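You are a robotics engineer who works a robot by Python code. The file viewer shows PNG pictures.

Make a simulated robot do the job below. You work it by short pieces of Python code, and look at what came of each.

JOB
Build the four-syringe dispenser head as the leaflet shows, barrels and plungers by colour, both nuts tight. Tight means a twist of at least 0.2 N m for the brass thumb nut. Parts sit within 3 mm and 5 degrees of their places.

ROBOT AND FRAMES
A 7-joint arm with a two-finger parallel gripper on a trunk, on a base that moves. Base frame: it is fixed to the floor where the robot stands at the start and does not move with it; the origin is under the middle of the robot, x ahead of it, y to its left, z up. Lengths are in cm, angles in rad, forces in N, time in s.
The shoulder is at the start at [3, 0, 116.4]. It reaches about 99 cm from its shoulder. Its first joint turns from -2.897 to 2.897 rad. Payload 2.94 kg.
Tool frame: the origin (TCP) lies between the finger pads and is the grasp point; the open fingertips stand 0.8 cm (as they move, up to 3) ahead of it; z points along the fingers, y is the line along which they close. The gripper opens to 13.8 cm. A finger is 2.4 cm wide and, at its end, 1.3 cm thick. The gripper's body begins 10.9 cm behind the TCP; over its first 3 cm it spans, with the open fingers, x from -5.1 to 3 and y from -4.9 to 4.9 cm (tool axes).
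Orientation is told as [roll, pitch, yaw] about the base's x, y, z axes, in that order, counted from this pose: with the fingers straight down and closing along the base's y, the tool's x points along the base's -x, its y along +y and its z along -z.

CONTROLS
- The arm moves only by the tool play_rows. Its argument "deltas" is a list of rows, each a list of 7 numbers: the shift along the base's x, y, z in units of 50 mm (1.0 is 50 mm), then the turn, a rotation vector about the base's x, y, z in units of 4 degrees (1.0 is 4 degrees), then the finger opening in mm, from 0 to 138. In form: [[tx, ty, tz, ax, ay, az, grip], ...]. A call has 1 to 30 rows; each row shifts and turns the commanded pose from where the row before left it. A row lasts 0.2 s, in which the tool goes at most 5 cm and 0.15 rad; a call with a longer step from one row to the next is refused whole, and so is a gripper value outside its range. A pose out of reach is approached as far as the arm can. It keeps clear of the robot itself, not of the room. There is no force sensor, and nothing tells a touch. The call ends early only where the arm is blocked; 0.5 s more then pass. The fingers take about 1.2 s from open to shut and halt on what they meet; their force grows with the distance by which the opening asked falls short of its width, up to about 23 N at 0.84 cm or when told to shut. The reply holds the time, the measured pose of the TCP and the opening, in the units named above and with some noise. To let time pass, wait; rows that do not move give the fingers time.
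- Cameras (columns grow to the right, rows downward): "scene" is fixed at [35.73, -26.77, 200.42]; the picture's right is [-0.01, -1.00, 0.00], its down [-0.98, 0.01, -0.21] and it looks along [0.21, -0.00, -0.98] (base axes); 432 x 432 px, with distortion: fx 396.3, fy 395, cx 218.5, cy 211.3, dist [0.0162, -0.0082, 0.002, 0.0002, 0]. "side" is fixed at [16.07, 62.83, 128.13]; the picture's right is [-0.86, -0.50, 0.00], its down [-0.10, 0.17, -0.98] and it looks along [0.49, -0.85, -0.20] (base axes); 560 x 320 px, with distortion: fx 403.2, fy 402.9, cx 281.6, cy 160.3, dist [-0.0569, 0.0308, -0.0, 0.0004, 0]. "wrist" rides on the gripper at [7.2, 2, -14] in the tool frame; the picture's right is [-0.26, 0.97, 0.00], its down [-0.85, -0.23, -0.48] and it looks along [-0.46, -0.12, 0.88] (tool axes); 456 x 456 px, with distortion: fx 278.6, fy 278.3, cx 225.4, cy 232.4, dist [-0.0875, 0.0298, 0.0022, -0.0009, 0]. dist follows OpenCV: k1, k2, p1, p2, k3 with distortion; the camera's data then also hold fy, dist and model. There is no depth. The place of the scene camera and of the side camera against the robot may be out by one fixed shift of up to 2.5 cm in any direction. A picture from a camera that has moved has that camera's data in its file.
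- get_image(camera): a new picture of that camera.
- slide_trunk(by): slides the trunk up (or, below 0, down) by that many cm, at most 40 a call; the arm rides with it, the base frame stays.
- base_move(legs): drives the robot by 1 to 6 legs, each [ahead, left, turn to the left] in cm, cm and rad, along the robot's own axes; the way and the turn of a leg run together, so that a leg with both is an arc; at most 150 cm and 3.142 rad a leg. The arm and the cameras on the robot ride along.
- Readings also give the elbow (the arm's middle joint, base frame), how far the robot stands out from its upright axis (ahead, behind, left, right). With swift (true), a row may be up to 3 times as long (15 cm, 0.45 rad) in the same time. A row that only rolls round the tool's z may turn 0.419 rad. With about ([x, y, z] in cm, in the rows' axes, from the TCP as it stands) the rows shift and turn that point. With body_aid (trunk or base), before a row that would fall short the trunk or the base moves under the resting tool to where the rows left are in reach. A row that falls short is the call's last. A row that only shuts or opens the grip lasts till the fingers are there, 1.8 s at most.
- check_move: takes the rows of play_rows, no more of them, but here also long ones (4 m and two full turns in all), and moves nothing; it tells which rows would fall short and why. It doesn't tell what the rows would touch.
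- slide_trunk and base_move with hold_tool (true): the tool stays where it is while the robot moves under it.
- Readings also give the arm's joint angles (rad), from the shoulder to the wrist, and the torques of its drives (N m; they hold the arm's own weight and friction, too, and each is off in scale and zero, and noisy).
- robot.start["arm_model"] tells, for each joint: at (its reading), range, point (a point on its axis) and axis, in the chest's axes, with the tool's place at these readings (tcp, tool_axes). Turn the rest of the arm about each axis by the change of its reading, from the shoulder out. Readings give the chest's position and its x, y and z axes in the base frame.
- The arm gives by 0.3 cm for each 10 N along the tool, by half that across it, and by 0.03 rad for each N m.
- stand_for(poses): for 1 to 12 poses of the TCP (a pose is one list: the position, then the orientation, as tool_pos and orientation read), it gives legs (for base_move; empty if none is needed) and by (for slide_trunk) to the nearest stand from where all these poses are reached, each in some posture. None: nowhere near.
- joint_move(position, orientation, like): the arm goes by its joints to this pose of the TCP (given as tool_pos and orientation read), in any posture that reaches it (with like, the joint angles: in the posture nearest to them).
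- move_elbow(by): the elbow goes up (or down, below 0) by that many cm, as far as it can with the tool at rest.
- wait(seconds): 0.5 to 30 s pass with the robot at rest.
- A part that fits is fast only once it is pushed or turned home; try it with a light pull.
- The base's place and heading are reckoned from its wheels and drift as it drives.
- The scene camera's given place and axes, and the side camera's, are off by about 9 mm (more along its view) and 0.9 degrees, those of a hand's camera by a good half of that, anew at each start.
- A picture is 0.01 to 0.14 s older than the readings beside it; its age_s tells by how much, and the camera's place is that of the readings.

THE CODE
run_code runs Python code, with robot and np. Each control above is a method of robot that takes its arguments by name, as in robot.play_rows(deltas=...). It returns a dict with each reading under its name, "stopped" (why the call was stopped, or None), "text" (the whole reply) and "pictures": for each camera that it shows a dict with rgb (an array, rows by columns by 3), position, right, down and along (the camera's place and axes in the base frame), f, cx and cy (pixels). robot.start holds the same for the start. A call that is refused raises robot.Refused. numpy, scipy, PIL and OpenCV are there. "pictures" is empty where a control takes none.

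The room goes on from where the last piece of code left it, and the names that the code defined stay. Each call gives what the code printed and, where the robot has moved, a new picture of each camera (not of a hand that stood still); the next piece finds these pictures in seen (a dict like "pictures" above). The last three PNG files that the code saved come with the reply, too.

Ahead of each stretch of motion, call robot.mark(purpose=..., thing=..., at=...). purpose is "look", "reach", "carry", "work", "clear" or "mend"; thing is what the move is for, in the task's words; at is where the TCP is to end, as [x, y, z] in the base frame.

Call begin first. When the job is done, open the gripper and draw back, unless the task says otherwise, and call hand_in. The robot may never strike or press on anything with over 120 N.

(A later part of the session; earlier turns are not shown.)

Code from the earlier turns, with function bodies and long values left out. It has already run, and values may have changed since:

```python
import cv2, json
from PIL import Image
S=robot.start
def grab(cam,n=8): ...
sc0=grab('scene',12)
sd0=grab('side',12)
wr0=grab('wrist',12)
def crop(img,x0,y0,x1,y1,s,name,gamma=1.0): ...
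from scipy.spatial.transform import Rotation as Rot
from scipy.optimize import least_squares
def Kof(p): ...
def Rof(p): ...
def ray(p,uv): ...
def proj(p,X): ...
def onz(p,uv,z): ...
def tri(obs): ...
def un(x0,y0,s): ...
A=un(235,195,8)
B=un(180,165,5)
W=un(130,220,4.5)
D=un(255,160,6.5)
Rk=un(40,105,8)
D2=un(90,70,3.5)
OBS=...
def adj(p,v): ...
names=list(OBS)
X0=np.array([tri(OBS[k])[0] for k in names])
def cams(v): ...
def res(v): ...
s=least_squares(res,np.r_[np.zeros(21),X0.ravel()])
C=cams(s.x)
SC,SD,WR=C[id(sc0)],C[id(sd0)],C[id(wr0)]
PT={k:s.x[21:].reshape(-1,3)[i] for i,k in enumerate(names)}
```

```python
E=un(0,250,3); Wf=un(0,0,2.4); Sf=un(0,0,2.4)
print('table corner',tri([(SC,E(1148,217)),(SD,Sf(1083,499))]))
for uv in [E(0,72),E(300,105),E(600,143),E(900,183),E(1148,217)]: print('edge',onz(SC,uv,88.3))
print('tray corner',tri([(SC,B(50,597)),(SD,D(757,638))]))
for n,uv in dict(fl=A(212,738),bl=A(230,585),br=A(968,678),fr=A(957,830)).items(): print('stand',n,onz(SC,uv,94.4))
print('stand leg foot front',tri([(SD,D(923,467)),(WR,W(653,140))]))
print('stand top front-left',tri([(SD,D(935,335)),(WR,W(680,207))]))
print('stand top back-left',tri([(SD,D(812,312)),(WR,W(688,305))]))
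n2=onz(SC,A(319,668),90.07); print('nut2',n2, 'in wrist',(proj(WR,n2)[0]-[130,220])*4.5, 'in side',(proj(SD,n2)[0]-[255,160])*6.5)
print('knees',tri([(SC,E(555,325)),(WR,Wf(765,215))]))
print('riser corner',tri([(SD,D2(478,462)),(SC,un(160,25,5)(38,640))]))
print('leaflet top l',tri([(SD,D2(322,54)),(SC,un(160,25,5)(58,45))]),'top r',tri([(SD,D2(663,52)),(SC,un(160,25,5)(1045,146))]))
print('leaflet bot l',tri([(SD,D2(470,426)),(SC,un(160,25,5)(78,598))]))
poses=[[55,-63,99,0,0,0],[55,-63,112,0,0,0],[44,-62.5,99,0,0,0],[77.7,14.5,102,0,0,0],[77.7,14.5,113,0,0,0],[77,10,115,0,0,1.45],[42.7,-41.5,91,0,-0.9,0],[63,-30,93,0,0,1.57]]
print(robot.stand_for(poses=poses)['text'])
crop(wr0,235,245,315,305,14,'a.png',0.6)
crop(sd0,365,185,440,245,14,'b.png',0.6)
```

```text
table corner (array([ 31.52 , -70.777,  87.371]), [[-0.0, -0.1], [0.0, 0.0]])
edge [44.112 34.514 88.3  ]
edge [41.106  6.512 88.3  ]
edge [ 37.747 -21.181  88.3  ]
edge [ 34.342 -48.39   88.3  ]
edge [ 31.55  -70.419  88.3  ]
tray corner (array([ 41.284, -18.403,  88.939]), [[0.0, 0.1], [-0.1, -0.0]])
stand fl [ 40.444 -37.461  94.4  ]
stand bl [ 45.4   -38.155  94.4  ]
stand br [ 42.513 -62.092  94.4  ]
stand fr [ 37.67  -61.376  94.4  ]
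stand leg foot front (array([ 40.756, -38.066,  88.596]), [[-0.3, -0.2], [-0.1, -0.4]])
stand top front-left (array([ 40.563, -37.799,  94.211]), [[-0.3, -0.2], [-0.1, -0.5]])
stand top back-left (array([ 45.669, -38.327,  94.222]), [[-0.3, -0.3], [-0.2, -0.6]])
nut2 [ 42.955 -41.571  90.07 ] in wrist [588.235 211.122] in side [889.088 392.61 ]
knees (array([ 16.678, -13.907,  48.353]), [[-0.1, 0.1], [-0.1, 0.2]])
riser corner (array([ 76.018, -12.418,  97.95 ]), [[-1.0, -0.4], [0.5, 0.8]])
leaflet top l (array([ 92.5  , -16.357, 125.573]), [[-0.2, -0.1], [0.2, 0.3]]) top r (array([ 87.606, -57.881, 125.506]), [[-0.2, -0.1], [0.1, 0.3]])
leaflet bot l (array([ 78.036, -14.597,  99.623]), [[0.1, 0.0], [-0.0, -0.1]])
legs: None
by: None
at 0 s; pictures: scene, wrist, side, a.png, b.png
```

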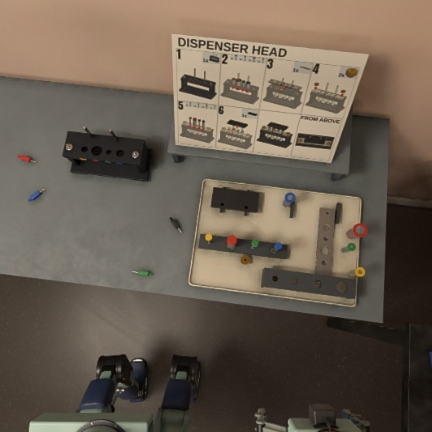

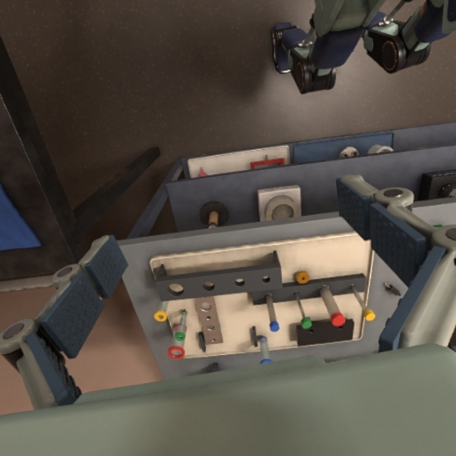

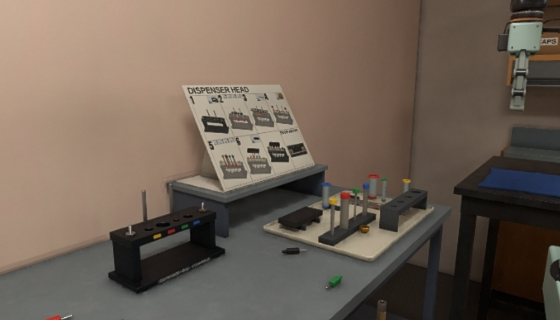

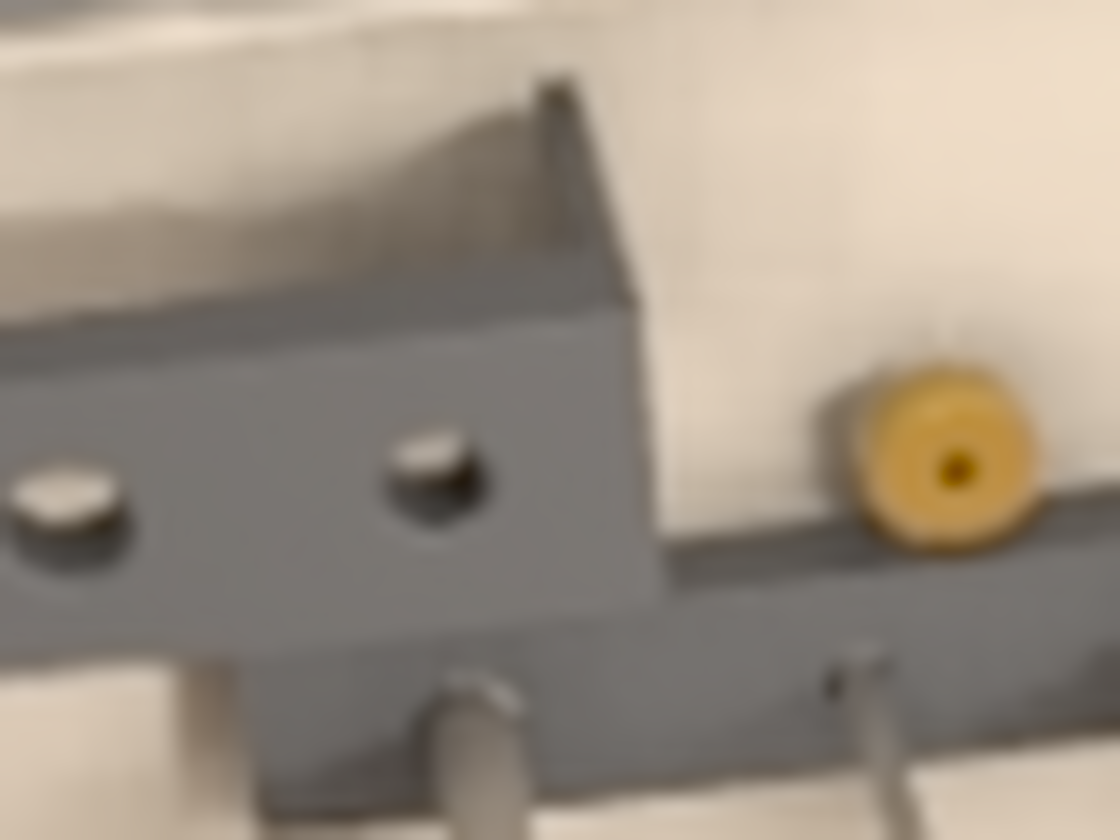

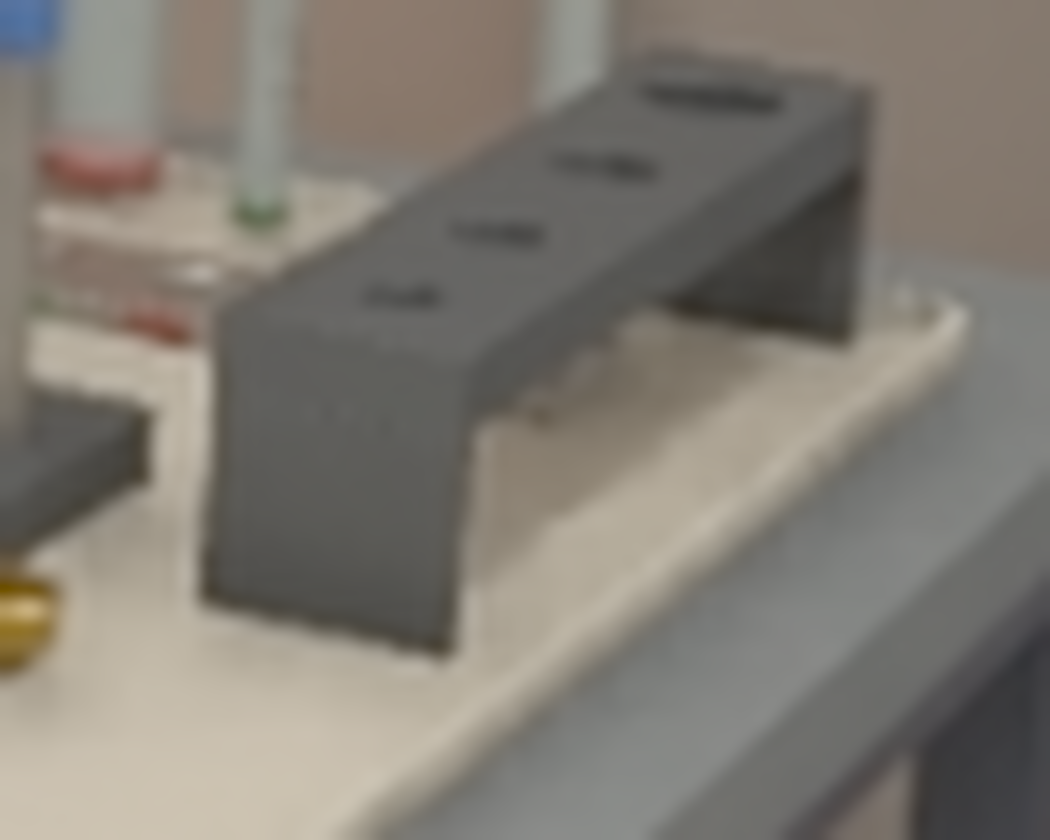

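```python
sc1=grab('scene',20)
f=(sc1['f32']*20+sc0['f32']*12)/32
c=f[268:290,264:300]
c=cv2.resize(c,None,fx=28,fy=28,interpolation=cv2.INTER_NEAREST)
Image.fromarray(np.clip(c*2,0,255).astype(np.uint8)).save('a.png')
c=f[250:270,236:258]
c=cv2.resize(c,None,fx=28,fy=28,interpolation=cv2.INTER_NEAREST)
Image.fromarray(np.clip(c*1.4,0,255).astype(np.uint8)).save('b.png')
print(f[274:283,270:280,0].round()); print(f[274:283,270:280,2].round())
for P_ in ([[55,-63,99,0,0,0],[44,-62.5,99,0,0,0],[77.7,14.5,102,0,0,0]],[[77.7,14.5,102,0,0,0],[77.7,14.5,115,0,0,0]],[[55,-63,99,0,0,0],[55,-63,110,0,0,0]],[[42.7,-41.5,91,0,-0.9,0]]):
    print(robot.stand_for(poses=P_)['text'])
```

```text
[[66. 66. 66. 67. 66. 66. 66. 66. 65. 65.]
 [66. 67. 68. 64. 56. 57. 64. 66. 66. 65.]
 [67. 68. 63. 42. 29. 31. 40. 58. 66. 65.]
 [67. 68. 48. 28. 24. 22. 26. 44. 65. 66.]
 [67. 68. 50. 43. 41. 33. 29. 40. 61. 65.]
 [67. 68. 48. 32. 39. 30. 25. 39. 62. 66.]
 [67. 68. 62. 36. 20. 15. 25. 51. 66. 65.]
 [67. 67. 69. 66. 53. 45. 55. 67. 66. 65.]
 [67. 66. 67. 68. 67. 67. 67. 67. 66. 66.]]
[[58. 58. 59. 59. 58. 58. 59. 58. 58. 57.]
 [58. 58. 59. 54. 46. 47. 56. 59. 58. 58.]
 [59. 59. 51. 27. 14. 17. 29. 50. 59. 58.]
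 [58. 57. 32.  8.  2.  3. 11. 34. 58. 58.]
 [59. 57. 33. 21. 16. 11. 12. 29. 53. 58.]
 [59. 58. 34. 13. 19. 11. 11. 29. 55. 58.]
 [59. 59. 52. 24.  7.  3. 15. 42. 58. 58.]
 [59. 59. 60. 57. 44. 37. 47. 59. 59. 58.]
 [59. 58. 59. 60. 59. 59. 59. 60. 59. 58.]]
legs: None
by: None
legs: None
by: None
legs: [[0.0, -45.0, 0.0]]
by: 0.0
legs: []
by: 0.0
at 0 s; pictures: scene, wrist, side, a.png, b.png
```

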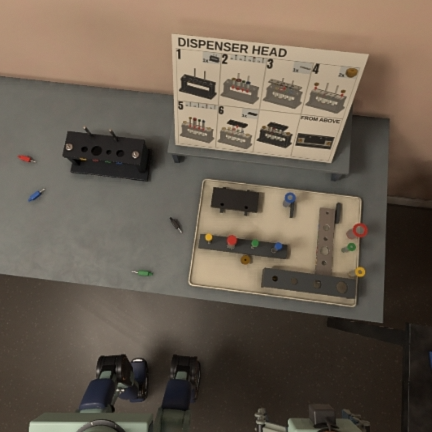

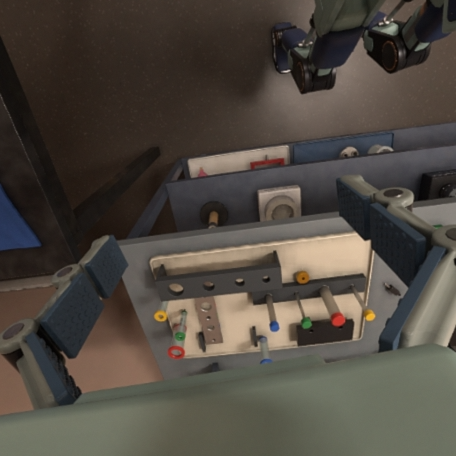

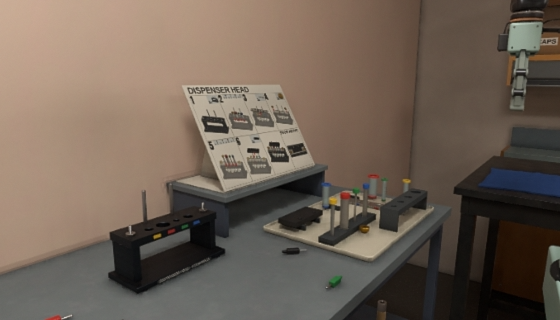

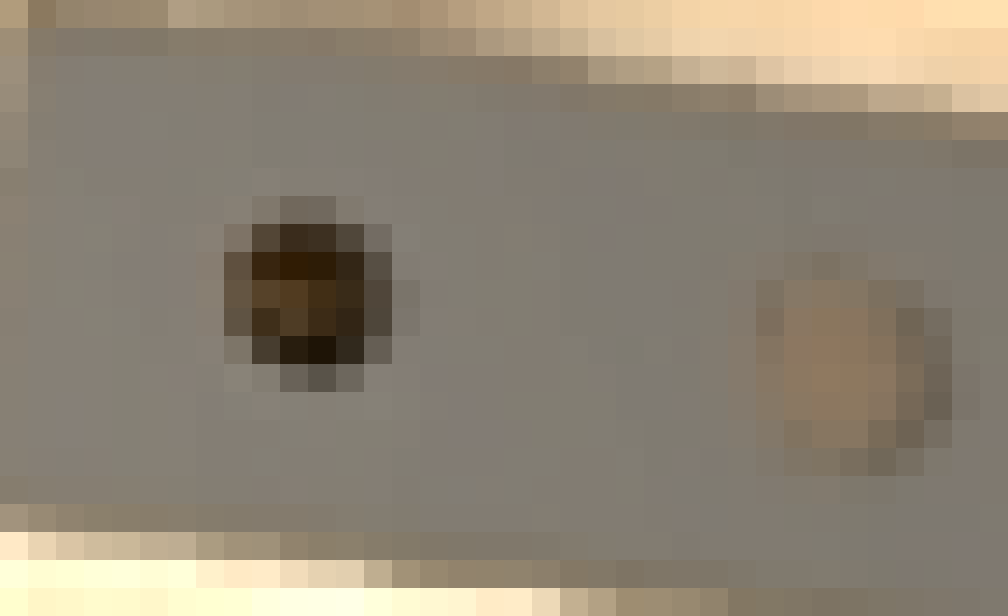

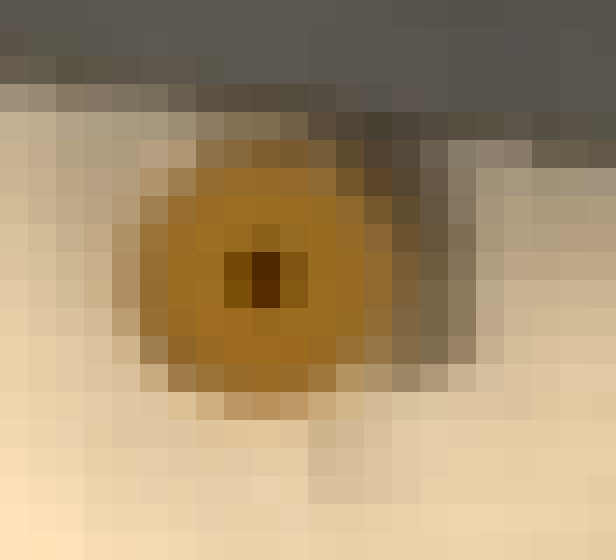

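```python
AM=S['arm_model']; q0=np.array(AM['at']); PTS=np.array(AM['point']); AX=np.array(AM['axis']); AX/=np.linalg.norm(AX,axis=1)[:,None]
RNG=np.array(AM['range']); TCP0=np.array(AM['tcp']); RT0=np.array(AM['tool_axes']).T
def fk(q,all_=False):
    R=np.eye(3); t=np.zeros(3); ps=[]
    for i in range(7):
        ps.append(R@PTS[i]+t)
        Ri=Rot.from_rotvec(AX[i]*(q[i]-q0[i])).as_matrix()
        t=t+R@(PTS[i]-Ri@PTS[i]); R=R@Ri
    return (R@TCP0+t,R@RT0,ps) if all_ else (R@TCP0+t,R@RT0)
R00=np.diag([-1.,1,-1])
def Rtool(o): return Rot.from_euler('xyz',o).as_matrix()@R00
def otool(R): return Rot.from_matrix(R@R00.T).as_euler('xyz')
for j4 in [0.035,0.1,0.2,0.3,0.4,0.5,0.6,0.8]:
    q=q0.copy(); q[3]=j4; p,R,ps=fk(q,True); print(j4,np.linalg.norm(ps[5]-ps[1]))
print(np.linalg.norm(PTS[5]-TCP0))
# shelves
for z in (20,30,40,50,60):
    print(z,onz(WR,Wf(400,440),z),onz(WR,Wf(1094,350),z),onz(WR,Wf(432,381),z),onz(WR,Wf(1094,296),z))
for P_ in ([[77.7,14.5,102,0,0,0]],[[77.7,14.5,108,0,0,0]],[[76,4,102,0,0,0]],[[72,4,102,0,0,0]],[[70,4,102,0,0,0]],[[55,-63,99,0,0,0]],[[55,-63,99,0,-0.4,0]]):
    print(P_,robot.stand_for(poses=P_)['text'].replace('\n',' '))
```

```text
0.035 71.10379159988277
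0.1 71.24825111088333
0.2 71.32355968090363
0.3 71.22063107292972
0.4 70.9397227052567
0.5 70.48153711738311
0.6 69.84722022565765
0.8 68.05697492173002
27.2
20 [ 39.159 -74.464  20.   ] [54.528 49.967 20.   ] [ 30.566 -65.294  20.   ] [44.886 49.008 20.   ]
30 [ 36.616 -71.503  30.   ] [50.666 42.245 30.   ] [ 28.762 -63.12   30.   ] [41.852 41.368 30.   ]
40 [ 34.074 -68.542  40.   ] [46.803 34.522 40.   ] [ 26.957 -60.946  40.   ] [38.818 33.728 40.   ]
50 [ 31.531 -65.581  50.   ] [42.941 26.8   50.   ] [ 25.152 -58.773  50.   ] [35.783 26.088 50.   ]
60 [ 28.989 -62.62   60.   ] [39.079 19.078 60.   ] [ 23.347 -56.599  60.   ] [32.749 18.448 60.   ]
[[77.7, 14.5, 102, 0, 0, 0]] legs: None by: None
[[77.7, 14.5, 108, 0, 0, 0]] legs: None by: None
[[76, 4, 102, 0, 0, 0]] legs: [[7.5, 0.0, 0.0]] by: 0.0
[[72, 4, 102, 0, 0, 0]] legs: [[7.5, 0.0, 0.0]] by: 0.0
[[70, 4, 102, 0, 0, 0]] legs: [[7.5, 0.0, 0.0]] by: 0.0
[[55, -63, 99, 0, 0, 0]] legs: [[0.0, -45.0, 0.0]] by: 0.0
[[55, -63, 99, 0, -0.4, 0]] legs: [[0.0, -30.0, 0.0]] by: 0.0
at 0 s; pictures: scene, wrist, side
```

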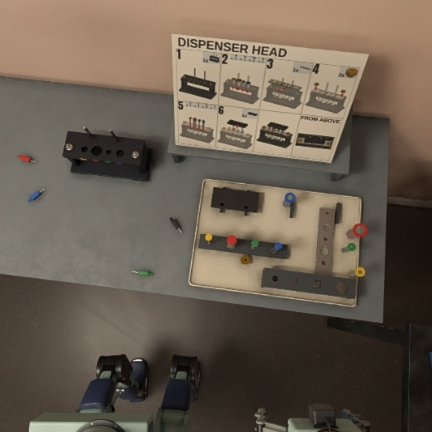

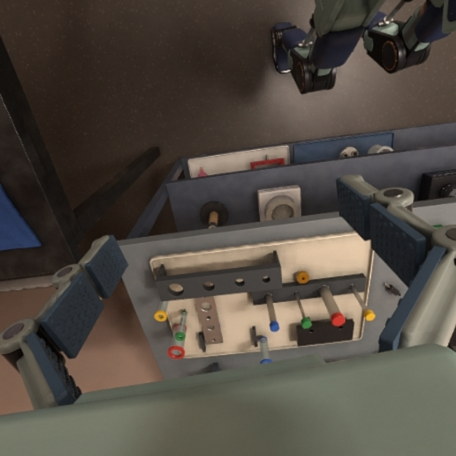

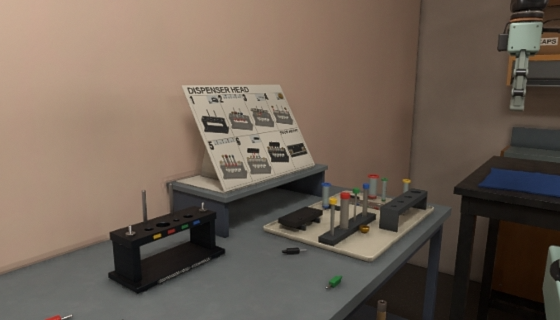

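```python
def rows_to(p0,R0,p1,R1,g,n=1):
    d=(np.array(p1,float)-p0)/5/n; w=Rot.from_matrix(R1@R0.T).as_rotvec()/np.radians(4)/n
    return [[*d.tolist(),*w.tolist(),float(g)] for i in range(n)]
p0=np.array(S['tool_pos']); R0=Rtool(S['orientation'])
for az in (-0.85,0.0,0.3):
  for r in (60,64,67,68.5,70):
    p1=[3+r*np.cos(az),r*np.sin(az),99]
    c=robot.check_move(deltas=rows_to(p0,R0,p1,Rtool([0,0,-0.12]),50,4))
    print(az,r,np.hypot(r,9.8).round(1),c['text'].replace('\n',' | ')[:420])
```

```text
-0.85 60 60.8 every row is in reach
-0.85 64 64.7 every row is in reach
-0.85 67 67.7 every row is in reach
-0.85 68.5 69.2 every row is in reach
-0.85 70 70.7 every row is in reach
0.0 60 60.8 every row is in reach
0.0 64 64.7 every row is in reach
0.0 67 67.7 every row is in reach
0.0 68.5 69.2 every row is in reach
0.0 70 70.7 every row is in reach
0.3 60 60.8 every row is in reach
0.3 64 64.7 every row is in reach
0.3 67 67.7 every row is in reach
0.3 68.5 69.2 every row is in reach
0.3 70 70.7 every row is in reach
at 0 s; pictures: scene, wrist, side
```

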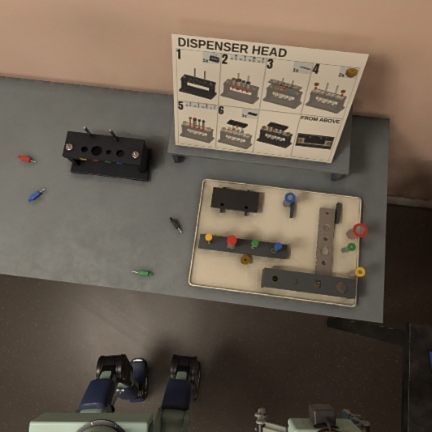

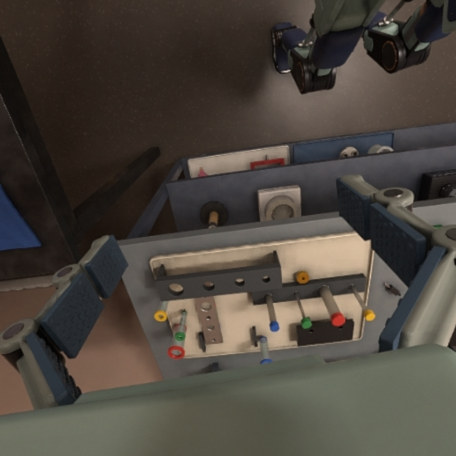

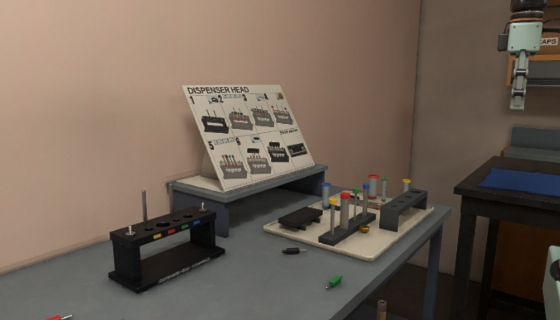

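```python
for az,z in ((0.2,99),(0.2,110)):
  for r in (66,67,68,69,70,71,72,74):
    p1=[3+r*np.cos(az),r*np.sin(az),z]
    c=robot.check_move(deltas=rows_to(p0,R0,p1,Rtool([0,0,-0.12]),50,4))
    print(az,z,r,np.hypot(r,z+27.2-116.4).round(1),c['text'].replace('\n',' | ')[:420])
crop(sd0,485,0,560,120,8,'a.png',0.8)
crop(sc0,245,390,385,432,8,'b.png',0.8)
for cam in (SC,SD):
    print(proj(cam,[p0,p0+[0,6.9,-0.8],p0+[0,-6.9,-0.8],p0+[0,0,10.9]]))
print(proj(WR,[p0,p0+[1.2,6.9,-0.8],p0+[-1.2,6.9,-0.8],p0+[1.2,-6.9,-0.8],p0+[-1.2,-6.9,-0.8]])*2.4)
```

```text
0.2 99 66 66.7 every row is in reach
0.2 99 67 67.7 every row is in reach
0.2 99 68 68.7 every row is in reach
0.2 99 69 69.7 every row is in reach
0.2 99 70 70.7 every row is in reach
0.2 99 71 71.7 would fall short: row 4 (row 4: the arm is stretched; short by 0.4 cm and 0.0 rad; the last pose is in reach with the trunk moved by 5.0 cm; with body_aid the robot looks for a place from which the rows are in reach)
0.2 99 72 72.7 would fall short: row 4 (row 4: the arm is stretched; short by 1.8 cm and 0.0 rad; no clear posture reaches the last pose from here; it does with the base 10.0 cm ahead and 0.0 to the left; it does with the tool turned by [-0.035, -0.262, 0.0] rad about the base axes; with body_aid the robot looks for a place from which the rows are in reach)
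0.2 99 74 74.6 would fall short: row 4 (row 4: the arm is stretched; short by 4.4 cm and 0.0 rad; no clear posture reaches the last pose from here; it does with the base 10.0 cm ahead and 0.0 to the left; it does with the tool turned by [0.332, -0.419, 0.0] rad about the base axes; with body_aid the robot looks for a place from which the rows are in reach)
0.2 110 66 69.2 every row is in reach
0.2 110 67 70.2 every row is in reach
0.2 110 68 71.1 every row is in reach
0.2 110 69 72.1 would fall short: row 4 (row 4: the arm is stretched; short by 0.9 cm and 0.0 rad; the last pose is in reach with the trunk moved by 5.0 cm; with body_aid the robot looks for a place from which the rows are in reach)
0.2 110 70 73.0 would fall short: row 4 (row 4: the arm is stretched; short by 2.2 cm and 0.0 rad; no clear posture reaches the last pose from here; it does with the base 10.0 cm ahead and 0.0 to the left; it does with the tool turned by [0.332, -0.419, 0.0] rad about the base axes; with body_aid the robot looks for a place from which the rows are in reach)
0.2 110 71 74.0 would fall short: row 4 (row 4: the arm is stretched; short by 3.6 cm and 0.0 rad; no clear posture reaches the last pose from here; it does with the base 10.0 cm ahead and 0.0 to the left; it does with the tool turned by [0.332, -0.419, 0.0] rad about the base axes; with body_aid the robot looks for a place from which the rows are in reach)
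0.2 110 72 74.9 would fall short: row 4 (row 4: the arm is stretched; short by 5.0 cm and 0.0 rad; no clear posture reaches the last pose from here; it does with the base 10.0 cm ahead and 0.0 to the left; it does with the tool turned by [0.332, -0.419, 0.0] rad about the base axes; with body_aid the robot looks for a place from which the rows are in reach)
0.2 110 74 76.9 would fall short: row 4 (row 4: the arm is stretched; short by 7.5 cm and 0.0 rad; no clear posture reaches the last pose from here; it does with the base 20.0 cm ahead and 0.0 to the left; it does with the tool turned by [0.332, -0.419, 0.0] rad about the base axes; with body_aid the robot looks for a place from which the rows are in reach)
[[305.019 417.132]
 [265.669 415.502]
 [342.655 416.263]
 [319.845 437.815]]
[[516.049 102.583]
 [515.783 107.745]
 [515.559 104.783]
 [521.33   52.648]]
[[535.283 555.642]
 [813.631 517.772]
 [805.291 428.083]
 [305.061 637.881]
 [266.404 563.998]]
at 0 s; pictures: scene, wrist, side, a.png, b.png
```

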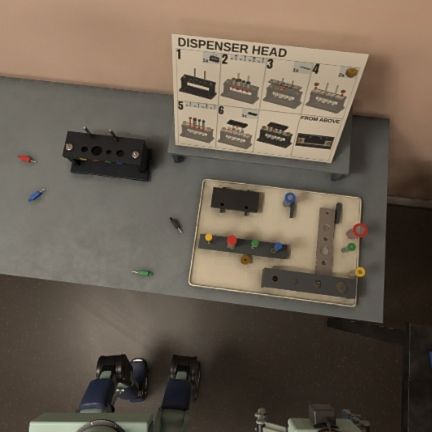

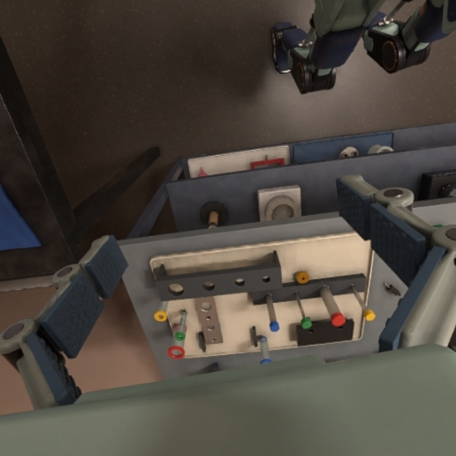

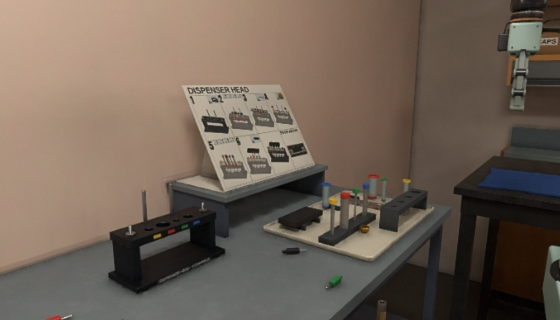

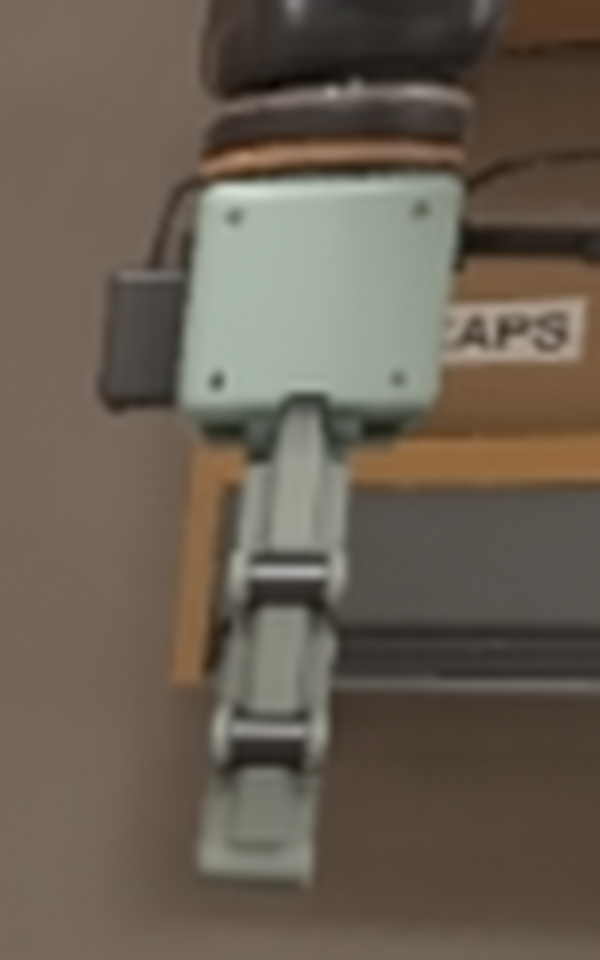

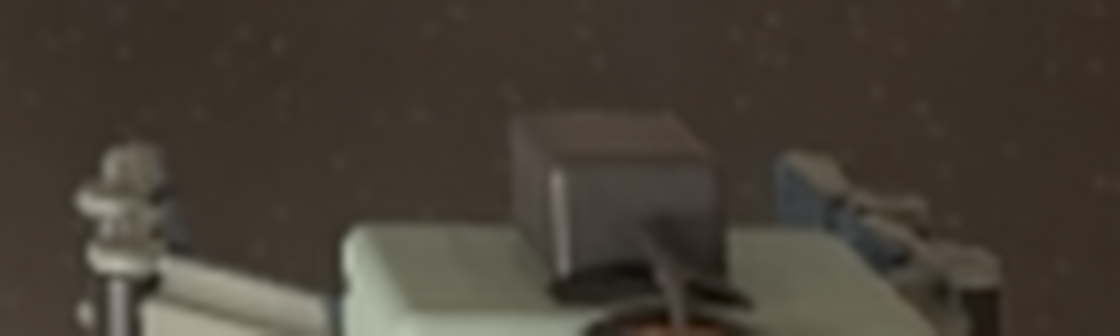

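```python
for i in range(5):
    r=robot.get_image(camera='wrist'); p=r['pictures']['wrist']
    print(p['position'],p['right'],p['along'])
print(r.keys())
TH=-0.119
def uv(P): 
    P=np.array(P,float); c,s=np.cos(TH),np.sin(TH); return np.array([c*P[0]+s*P[1],-s*P[0]+c*P[1],*P[2:]])
def xy(U):
    U=np.array(U,float); c,s=np.cos(TH),np.sin(TH); return np.array([c*U[0]-s*U[1],s*U[0]+c*U[1],*U[2:]])
for k in PT: print(k,uv(PT[k]))
print(xy([9.6,-7.3]))
import os; print(os.listdir('.'))
```

```text
[  9.64 -40.02 136.38] [0.263 0.965 0.   ] [ 0.459 -0.125 -0.879]
[  9.64 -40.02 136.38] [0.263 0.965 0.   ] [ 0.459 -0.125 -0.879]
[  9.64 -40.02 136.38] [0.263 0.965 0.   ] [ 0.459 -0.125 -0.879]
[  9.64 -40.02 136.38] [0.263 0.965 0.   ] [ 0.459 -0.125 -0.879]
[  9.64 -40.02 136.38] [0.263 0.965 0.   ] [ 0.459 -0.125 -0.879]
dict_keys(['stopped', 'text', 'taken', 'pictures'])
bar_red [ 62.37  -56.356  96.664]
bar_green [ 57.713 -54.36   96.621]
bar_yellow [ 51.486 -56.806  96.729]
bar_blue [ 68.964 -37.468  96.717]
pl_yellow [ 55.283 -17.287  99.162]
pl_red [ 55.314 -23.301  99.2  ]
pl_green [ 55.232 -29.238  99.152]
pl_blue [ 55.217 -35.278  99.141]
nut1 [ 51.689 -27.657  90.069]
h1 [ 47.241 -35.658  94.387]
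h2 [ 47.197 -40.703  94.38 ]
h3 [ 47.227 -46.665  94.397]
h4 [ 47.159 -53.026  94.423]
pp_h1 [ 66.184 -19.458  91.578]
pp_h2 [ 66.055 -26.266  91.569]
cp_end [ 67.789 -49.314  89.589]
cp_b [ 63.538 -49.316  89.58 ]
cp_g [ 60.319 -49.335  89.592]
cp_r [ 56.93  -49.253  89.576]
r_y [75.474 19.537 98.063]
r_r [75.443 16.15  98.08 ]
r_g [75.449 12.806 98.073]
r_b [75.448  9.665 98.063]
stud1 [75.492 23.619 98.513]
stud2 [75.468  5.364 98.501]
rod1 [ 78.933  17.809 104.941]
[ 8.665 -8.388]
['now.json', '.link', '.new', 'a.png', '.mark', 'c.png', '.shown', 'printed.txt', 'pics', 'b.png']
at 0 s; pictures: none, as the robot has not moved
```

```python
LOG=[]
def show(r):
    global last
    last=r; LOG.append(r)
    print('t',r['time'],'uvz',uv(r['tool_pos']),'ori',r['orientation'],'w',r['gripper_width'],'stopped',r['stopped'])
    print('  q',r['joint angles'],'\n  tau',r['joint torques'],'chest',r['chest position'],'base',r['robot x, y, heading'])
robot.mark(purpose='reach',thing='yellow barrel',at=[25.5,-50.4,129])
r=robot.slide_trunk(by=6.8); show(r)
r=robot.base_move(legs=[[8.7,-8.4,0]]); show(r); print(r['text'])
```

```text
t 1.4 uvz [ 21.651 -39.821 129.09 ] ori [0.003, 0.0, 0.0] w 13.8 stopped None
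  q [1.337, 0.161, 0.096, 1.564, -0.016, 1.419, -1.239] 
  tau [-0.09, -11.96, -0.2, -8.48, 0.06, 0.1, -0.03] chest [0.07, 0.07, 123.24] base [-0.19, 0.02, -0.004]
t 3.0 uvz [ 31.355 -46.859 129.07 ] ori [0.001, 0.0, 0.0] w 13.8 stopped None
  q [1.337, 0.161, 0.096, 1.564, -0.016, 1.417, -1.239] 
  tau [0.0, -11.73, -0.36, -8.23, 0.0, 0.06, 0.0] chest [8.63, -8.21, 123.14] base [8.86, -8.09, -0.004]
time: 3.0
tool_pos: [25.57, -50.25, 129.07]
orientation: [0.001, 0.0, 0.0]
gripper_width: 13.8
joint angles: [1.337, 0.161, 0.096, 1.564, -0.016, 1.417, -1.239]
joint torques: [0.0, -11.73, -0.36, -8.23, 0.0, 0.06, 0.0]
elbow: [14.19, -16.82, 158.27]
trunk travel left (down, up): [-45.2, 0.2]
robot x, y, heading: [8.86, -8.09, -0.004]
stands out: [28.3, 28.3, 28.3, 51.3]
chest position: [8.63, -8.21, 123.14]
chest axes: [[1.0, -0.0008, -0.0002], [0.0008, 1.0, 0.0002], [0.0002, -0.0002, 1.0]]
at 3 s; pictures: scene, wrist, side
```

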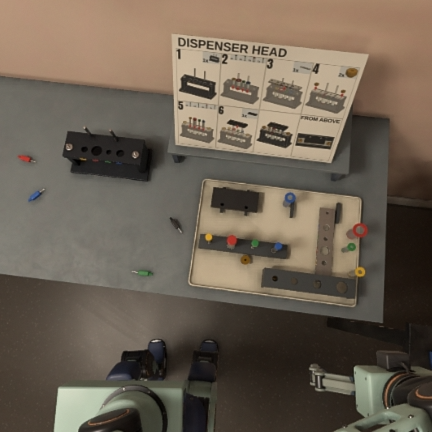

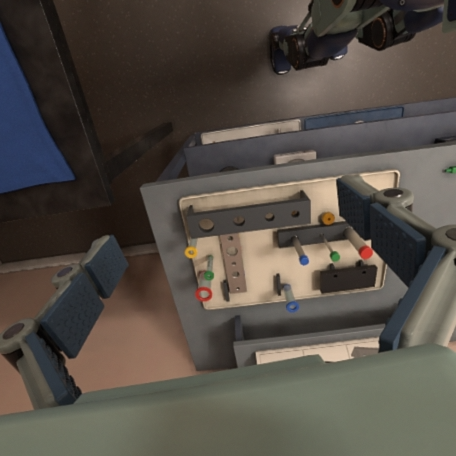

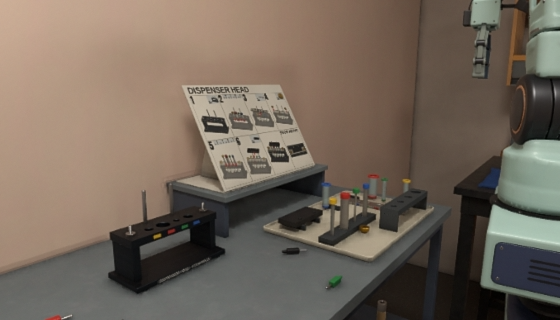

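```python
from scipy.spatial.transform import Slerp
VIEWS={'w0':(wr0,S)}
VIEWS['w1']=(grab('wrist',4),last)
def Rt(yaw=0,pitch=0,roll=0):   # in table frame
    return Rot.from_euler('z',TH).as_matrix()@Rtool([roll,pitch,yaw])
cmd={'p':np.array(last['tool_pos']),'R':Rtool(last['orientation']),'g':138.}
def plan(wps,sm=3,wmax=0.13):
    """wps: (uvz or None, R or None, grip or None, cm per row)"""
    p,R,g=cmd['p'].copy(),cmd['R'].copy(),cmd['g']
    Ps=[];Rs=[];Gs=[]
    for (U,R1,g1,v) in wps:
        p1=p if U is None else xy(U); R1=R if R1 is None else R1; g1=g if g1 is None else g1
        w=Rot.from_matrix(R1@R.T).as_rotvec()
        n=max(1,int(np.ceil(max(np.linalg.norm(p1-p)/v,np.linalg.norm(w)/wmax)-1e-6)))
        for i in range(1,n+1):
            Ps.append(p+(p1-p)*i/n); Rs.append(Rot.from_rotvec(w*i/n).as_matrix()@R); Gs.append(g+(g1-g)*i/n)
        p,R,g=p1,R1,g1
    Ps=[cmd['p']]*(sm-1)+Ps+[Ps[-1]]*(sm-1); Rs=[cmd['R']]*(sm-1)+Rs+[Rs[-1]]*(sm-1); Gs=Gs+[Gs[-1]]*(sm-1)
    rows=[];p,R=cmd['p'],cmd['R']
    for i in range(len(Gs)):
        p1=np.mean(Ps[i:i+sm],0); R1=Rot.from_matrix(np.array(Rs[i:i+sm])).mean().as_matrix()
        rows.append([*((p1-p)/5).tolist(),*(Rot.from_matrix(R1@R.T).as_rotvec()/np.radians(4)).tolist(),float(Gs[i])]); p,R=p1,R1
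    return rows,p,R,Gs[-1]
def play(rows):
    for i in range(0,len(rows),30):
        r=robot.play_rows(deltas=rows[i:i+30])
        if r['stopped']: break
    return r
def go(wps,sm=3,check=True,wmax=0.13,quiet=False):
    rows,p,R,g=plan(wps,sm,wmax)
    if check:
        c=robot.check_move(deltas=rows[:30])
        if 'every row is in reach' not in c['text']:
            print('NOT MOVED:',c['text']); return None
    r=play(rows); cmd.update(p=p,R=R,g=g)
    if not quiet: show(r)
    else: globals()['last']=r; LOG.append(r)
    if not quiet: print('  rows',len(rows),'meas-cmd',uv(np.array(r['tool_pos'])-p),Rot.from_matrix(Rtool(r['orientation'])@R.T).as_rotvec())
    if r['stopped']: print('STOPPED',r['text'])
    return r
def snap(name,n=4):
    VIEWS[name]=(grab('wrist',n),last); return VIEWS[name][0]
robot.mark(purpose='reach',thing='yellow barrel',at=xy([51.5,-56.8,104]).tolist())
r=go([([51.0,-56.6,111],Rt(),45,4.0),([51.5,-56.8,104],None,45,2.5)])
w=snap('y_pre'); crop(w,0,0,456,456,2.4,'a.png',0.8)
for k,(p,rr) in VIEWS.items():
    R=Rtool(rr['orientation']); print(k,R.T@(p['position']-rr['tool_pos']),(Rof(p)@R).round(4).tolist())
```

```text
t 6.2 uvz [ 51.412 -56.929 103.86 ] ori [-0.001, -0.004, -0.119] w 4.52 stopped None
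  q [1.077, 0.895, 0.087, 1.121, -0.073, 1.126, -0.874] 
  tau [0.0, -21.85, 0.32, -7.46, 0.05, -0.07, -0.05] chest [8.64, -8.21, 123.14] base [8.89, -8.12, -0.004]
  rows 13 meas-cmd [-0.088 -0.129 -0.14 ] [-0.001 -0.004 -0.   ]
w0 [  7.13    2.054 -14.128] [[-0.2631, 0.9648, 0.0008], [-0.8485, -0.231, -0.4762], [-0.4593, -0.126, 0.8793]]
w1 [  7.23    2.034 -14.058] [[-0.2633, 0.9647, -0.0001], [-0.8489, -0.2317, -0.475], [-0.4583, -0.125, 0.88]]
y_pre [  7.206   1.937 -14.251] [[-0.2622, 0.965, 0.0027], [-0.85, -0.2296, -0.4741], [-0.4569, -0.1266, 0.8805]]
at 6 s; pictures: scene, wrist, side, a.png
```

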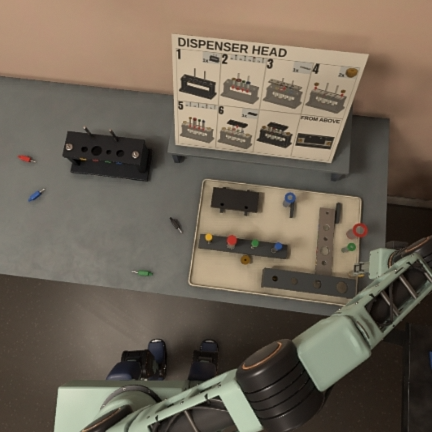

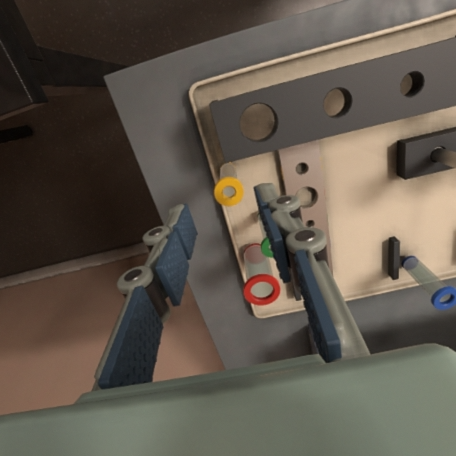

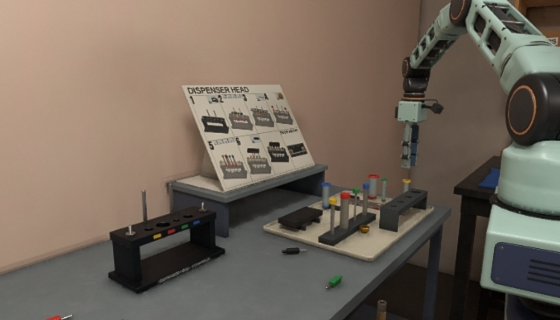

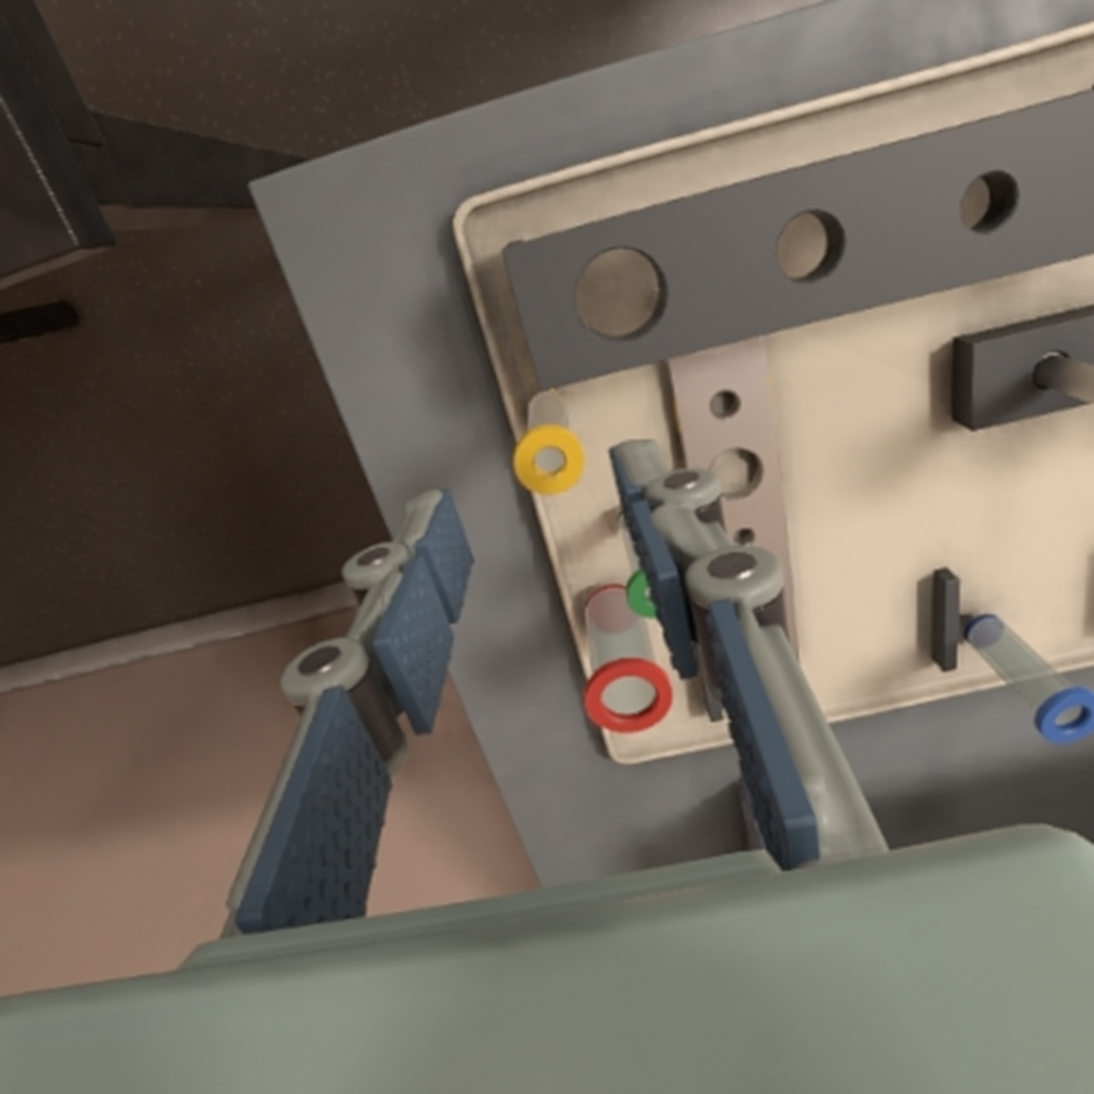

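```python
w=VIEWS['y_pre'][0]
crop(w,135,140,335,320,5.5,'a.png',0.7)
crop(VIEWS['w1'][0],170,170,410,330,5,'b.png',0.8)
sd1=grab('side',6); crop(sd1,370,90,450,230,7,'c.png',0.7)
```

```text
at 6 s; pictures: a.png, b.png, c.png
```

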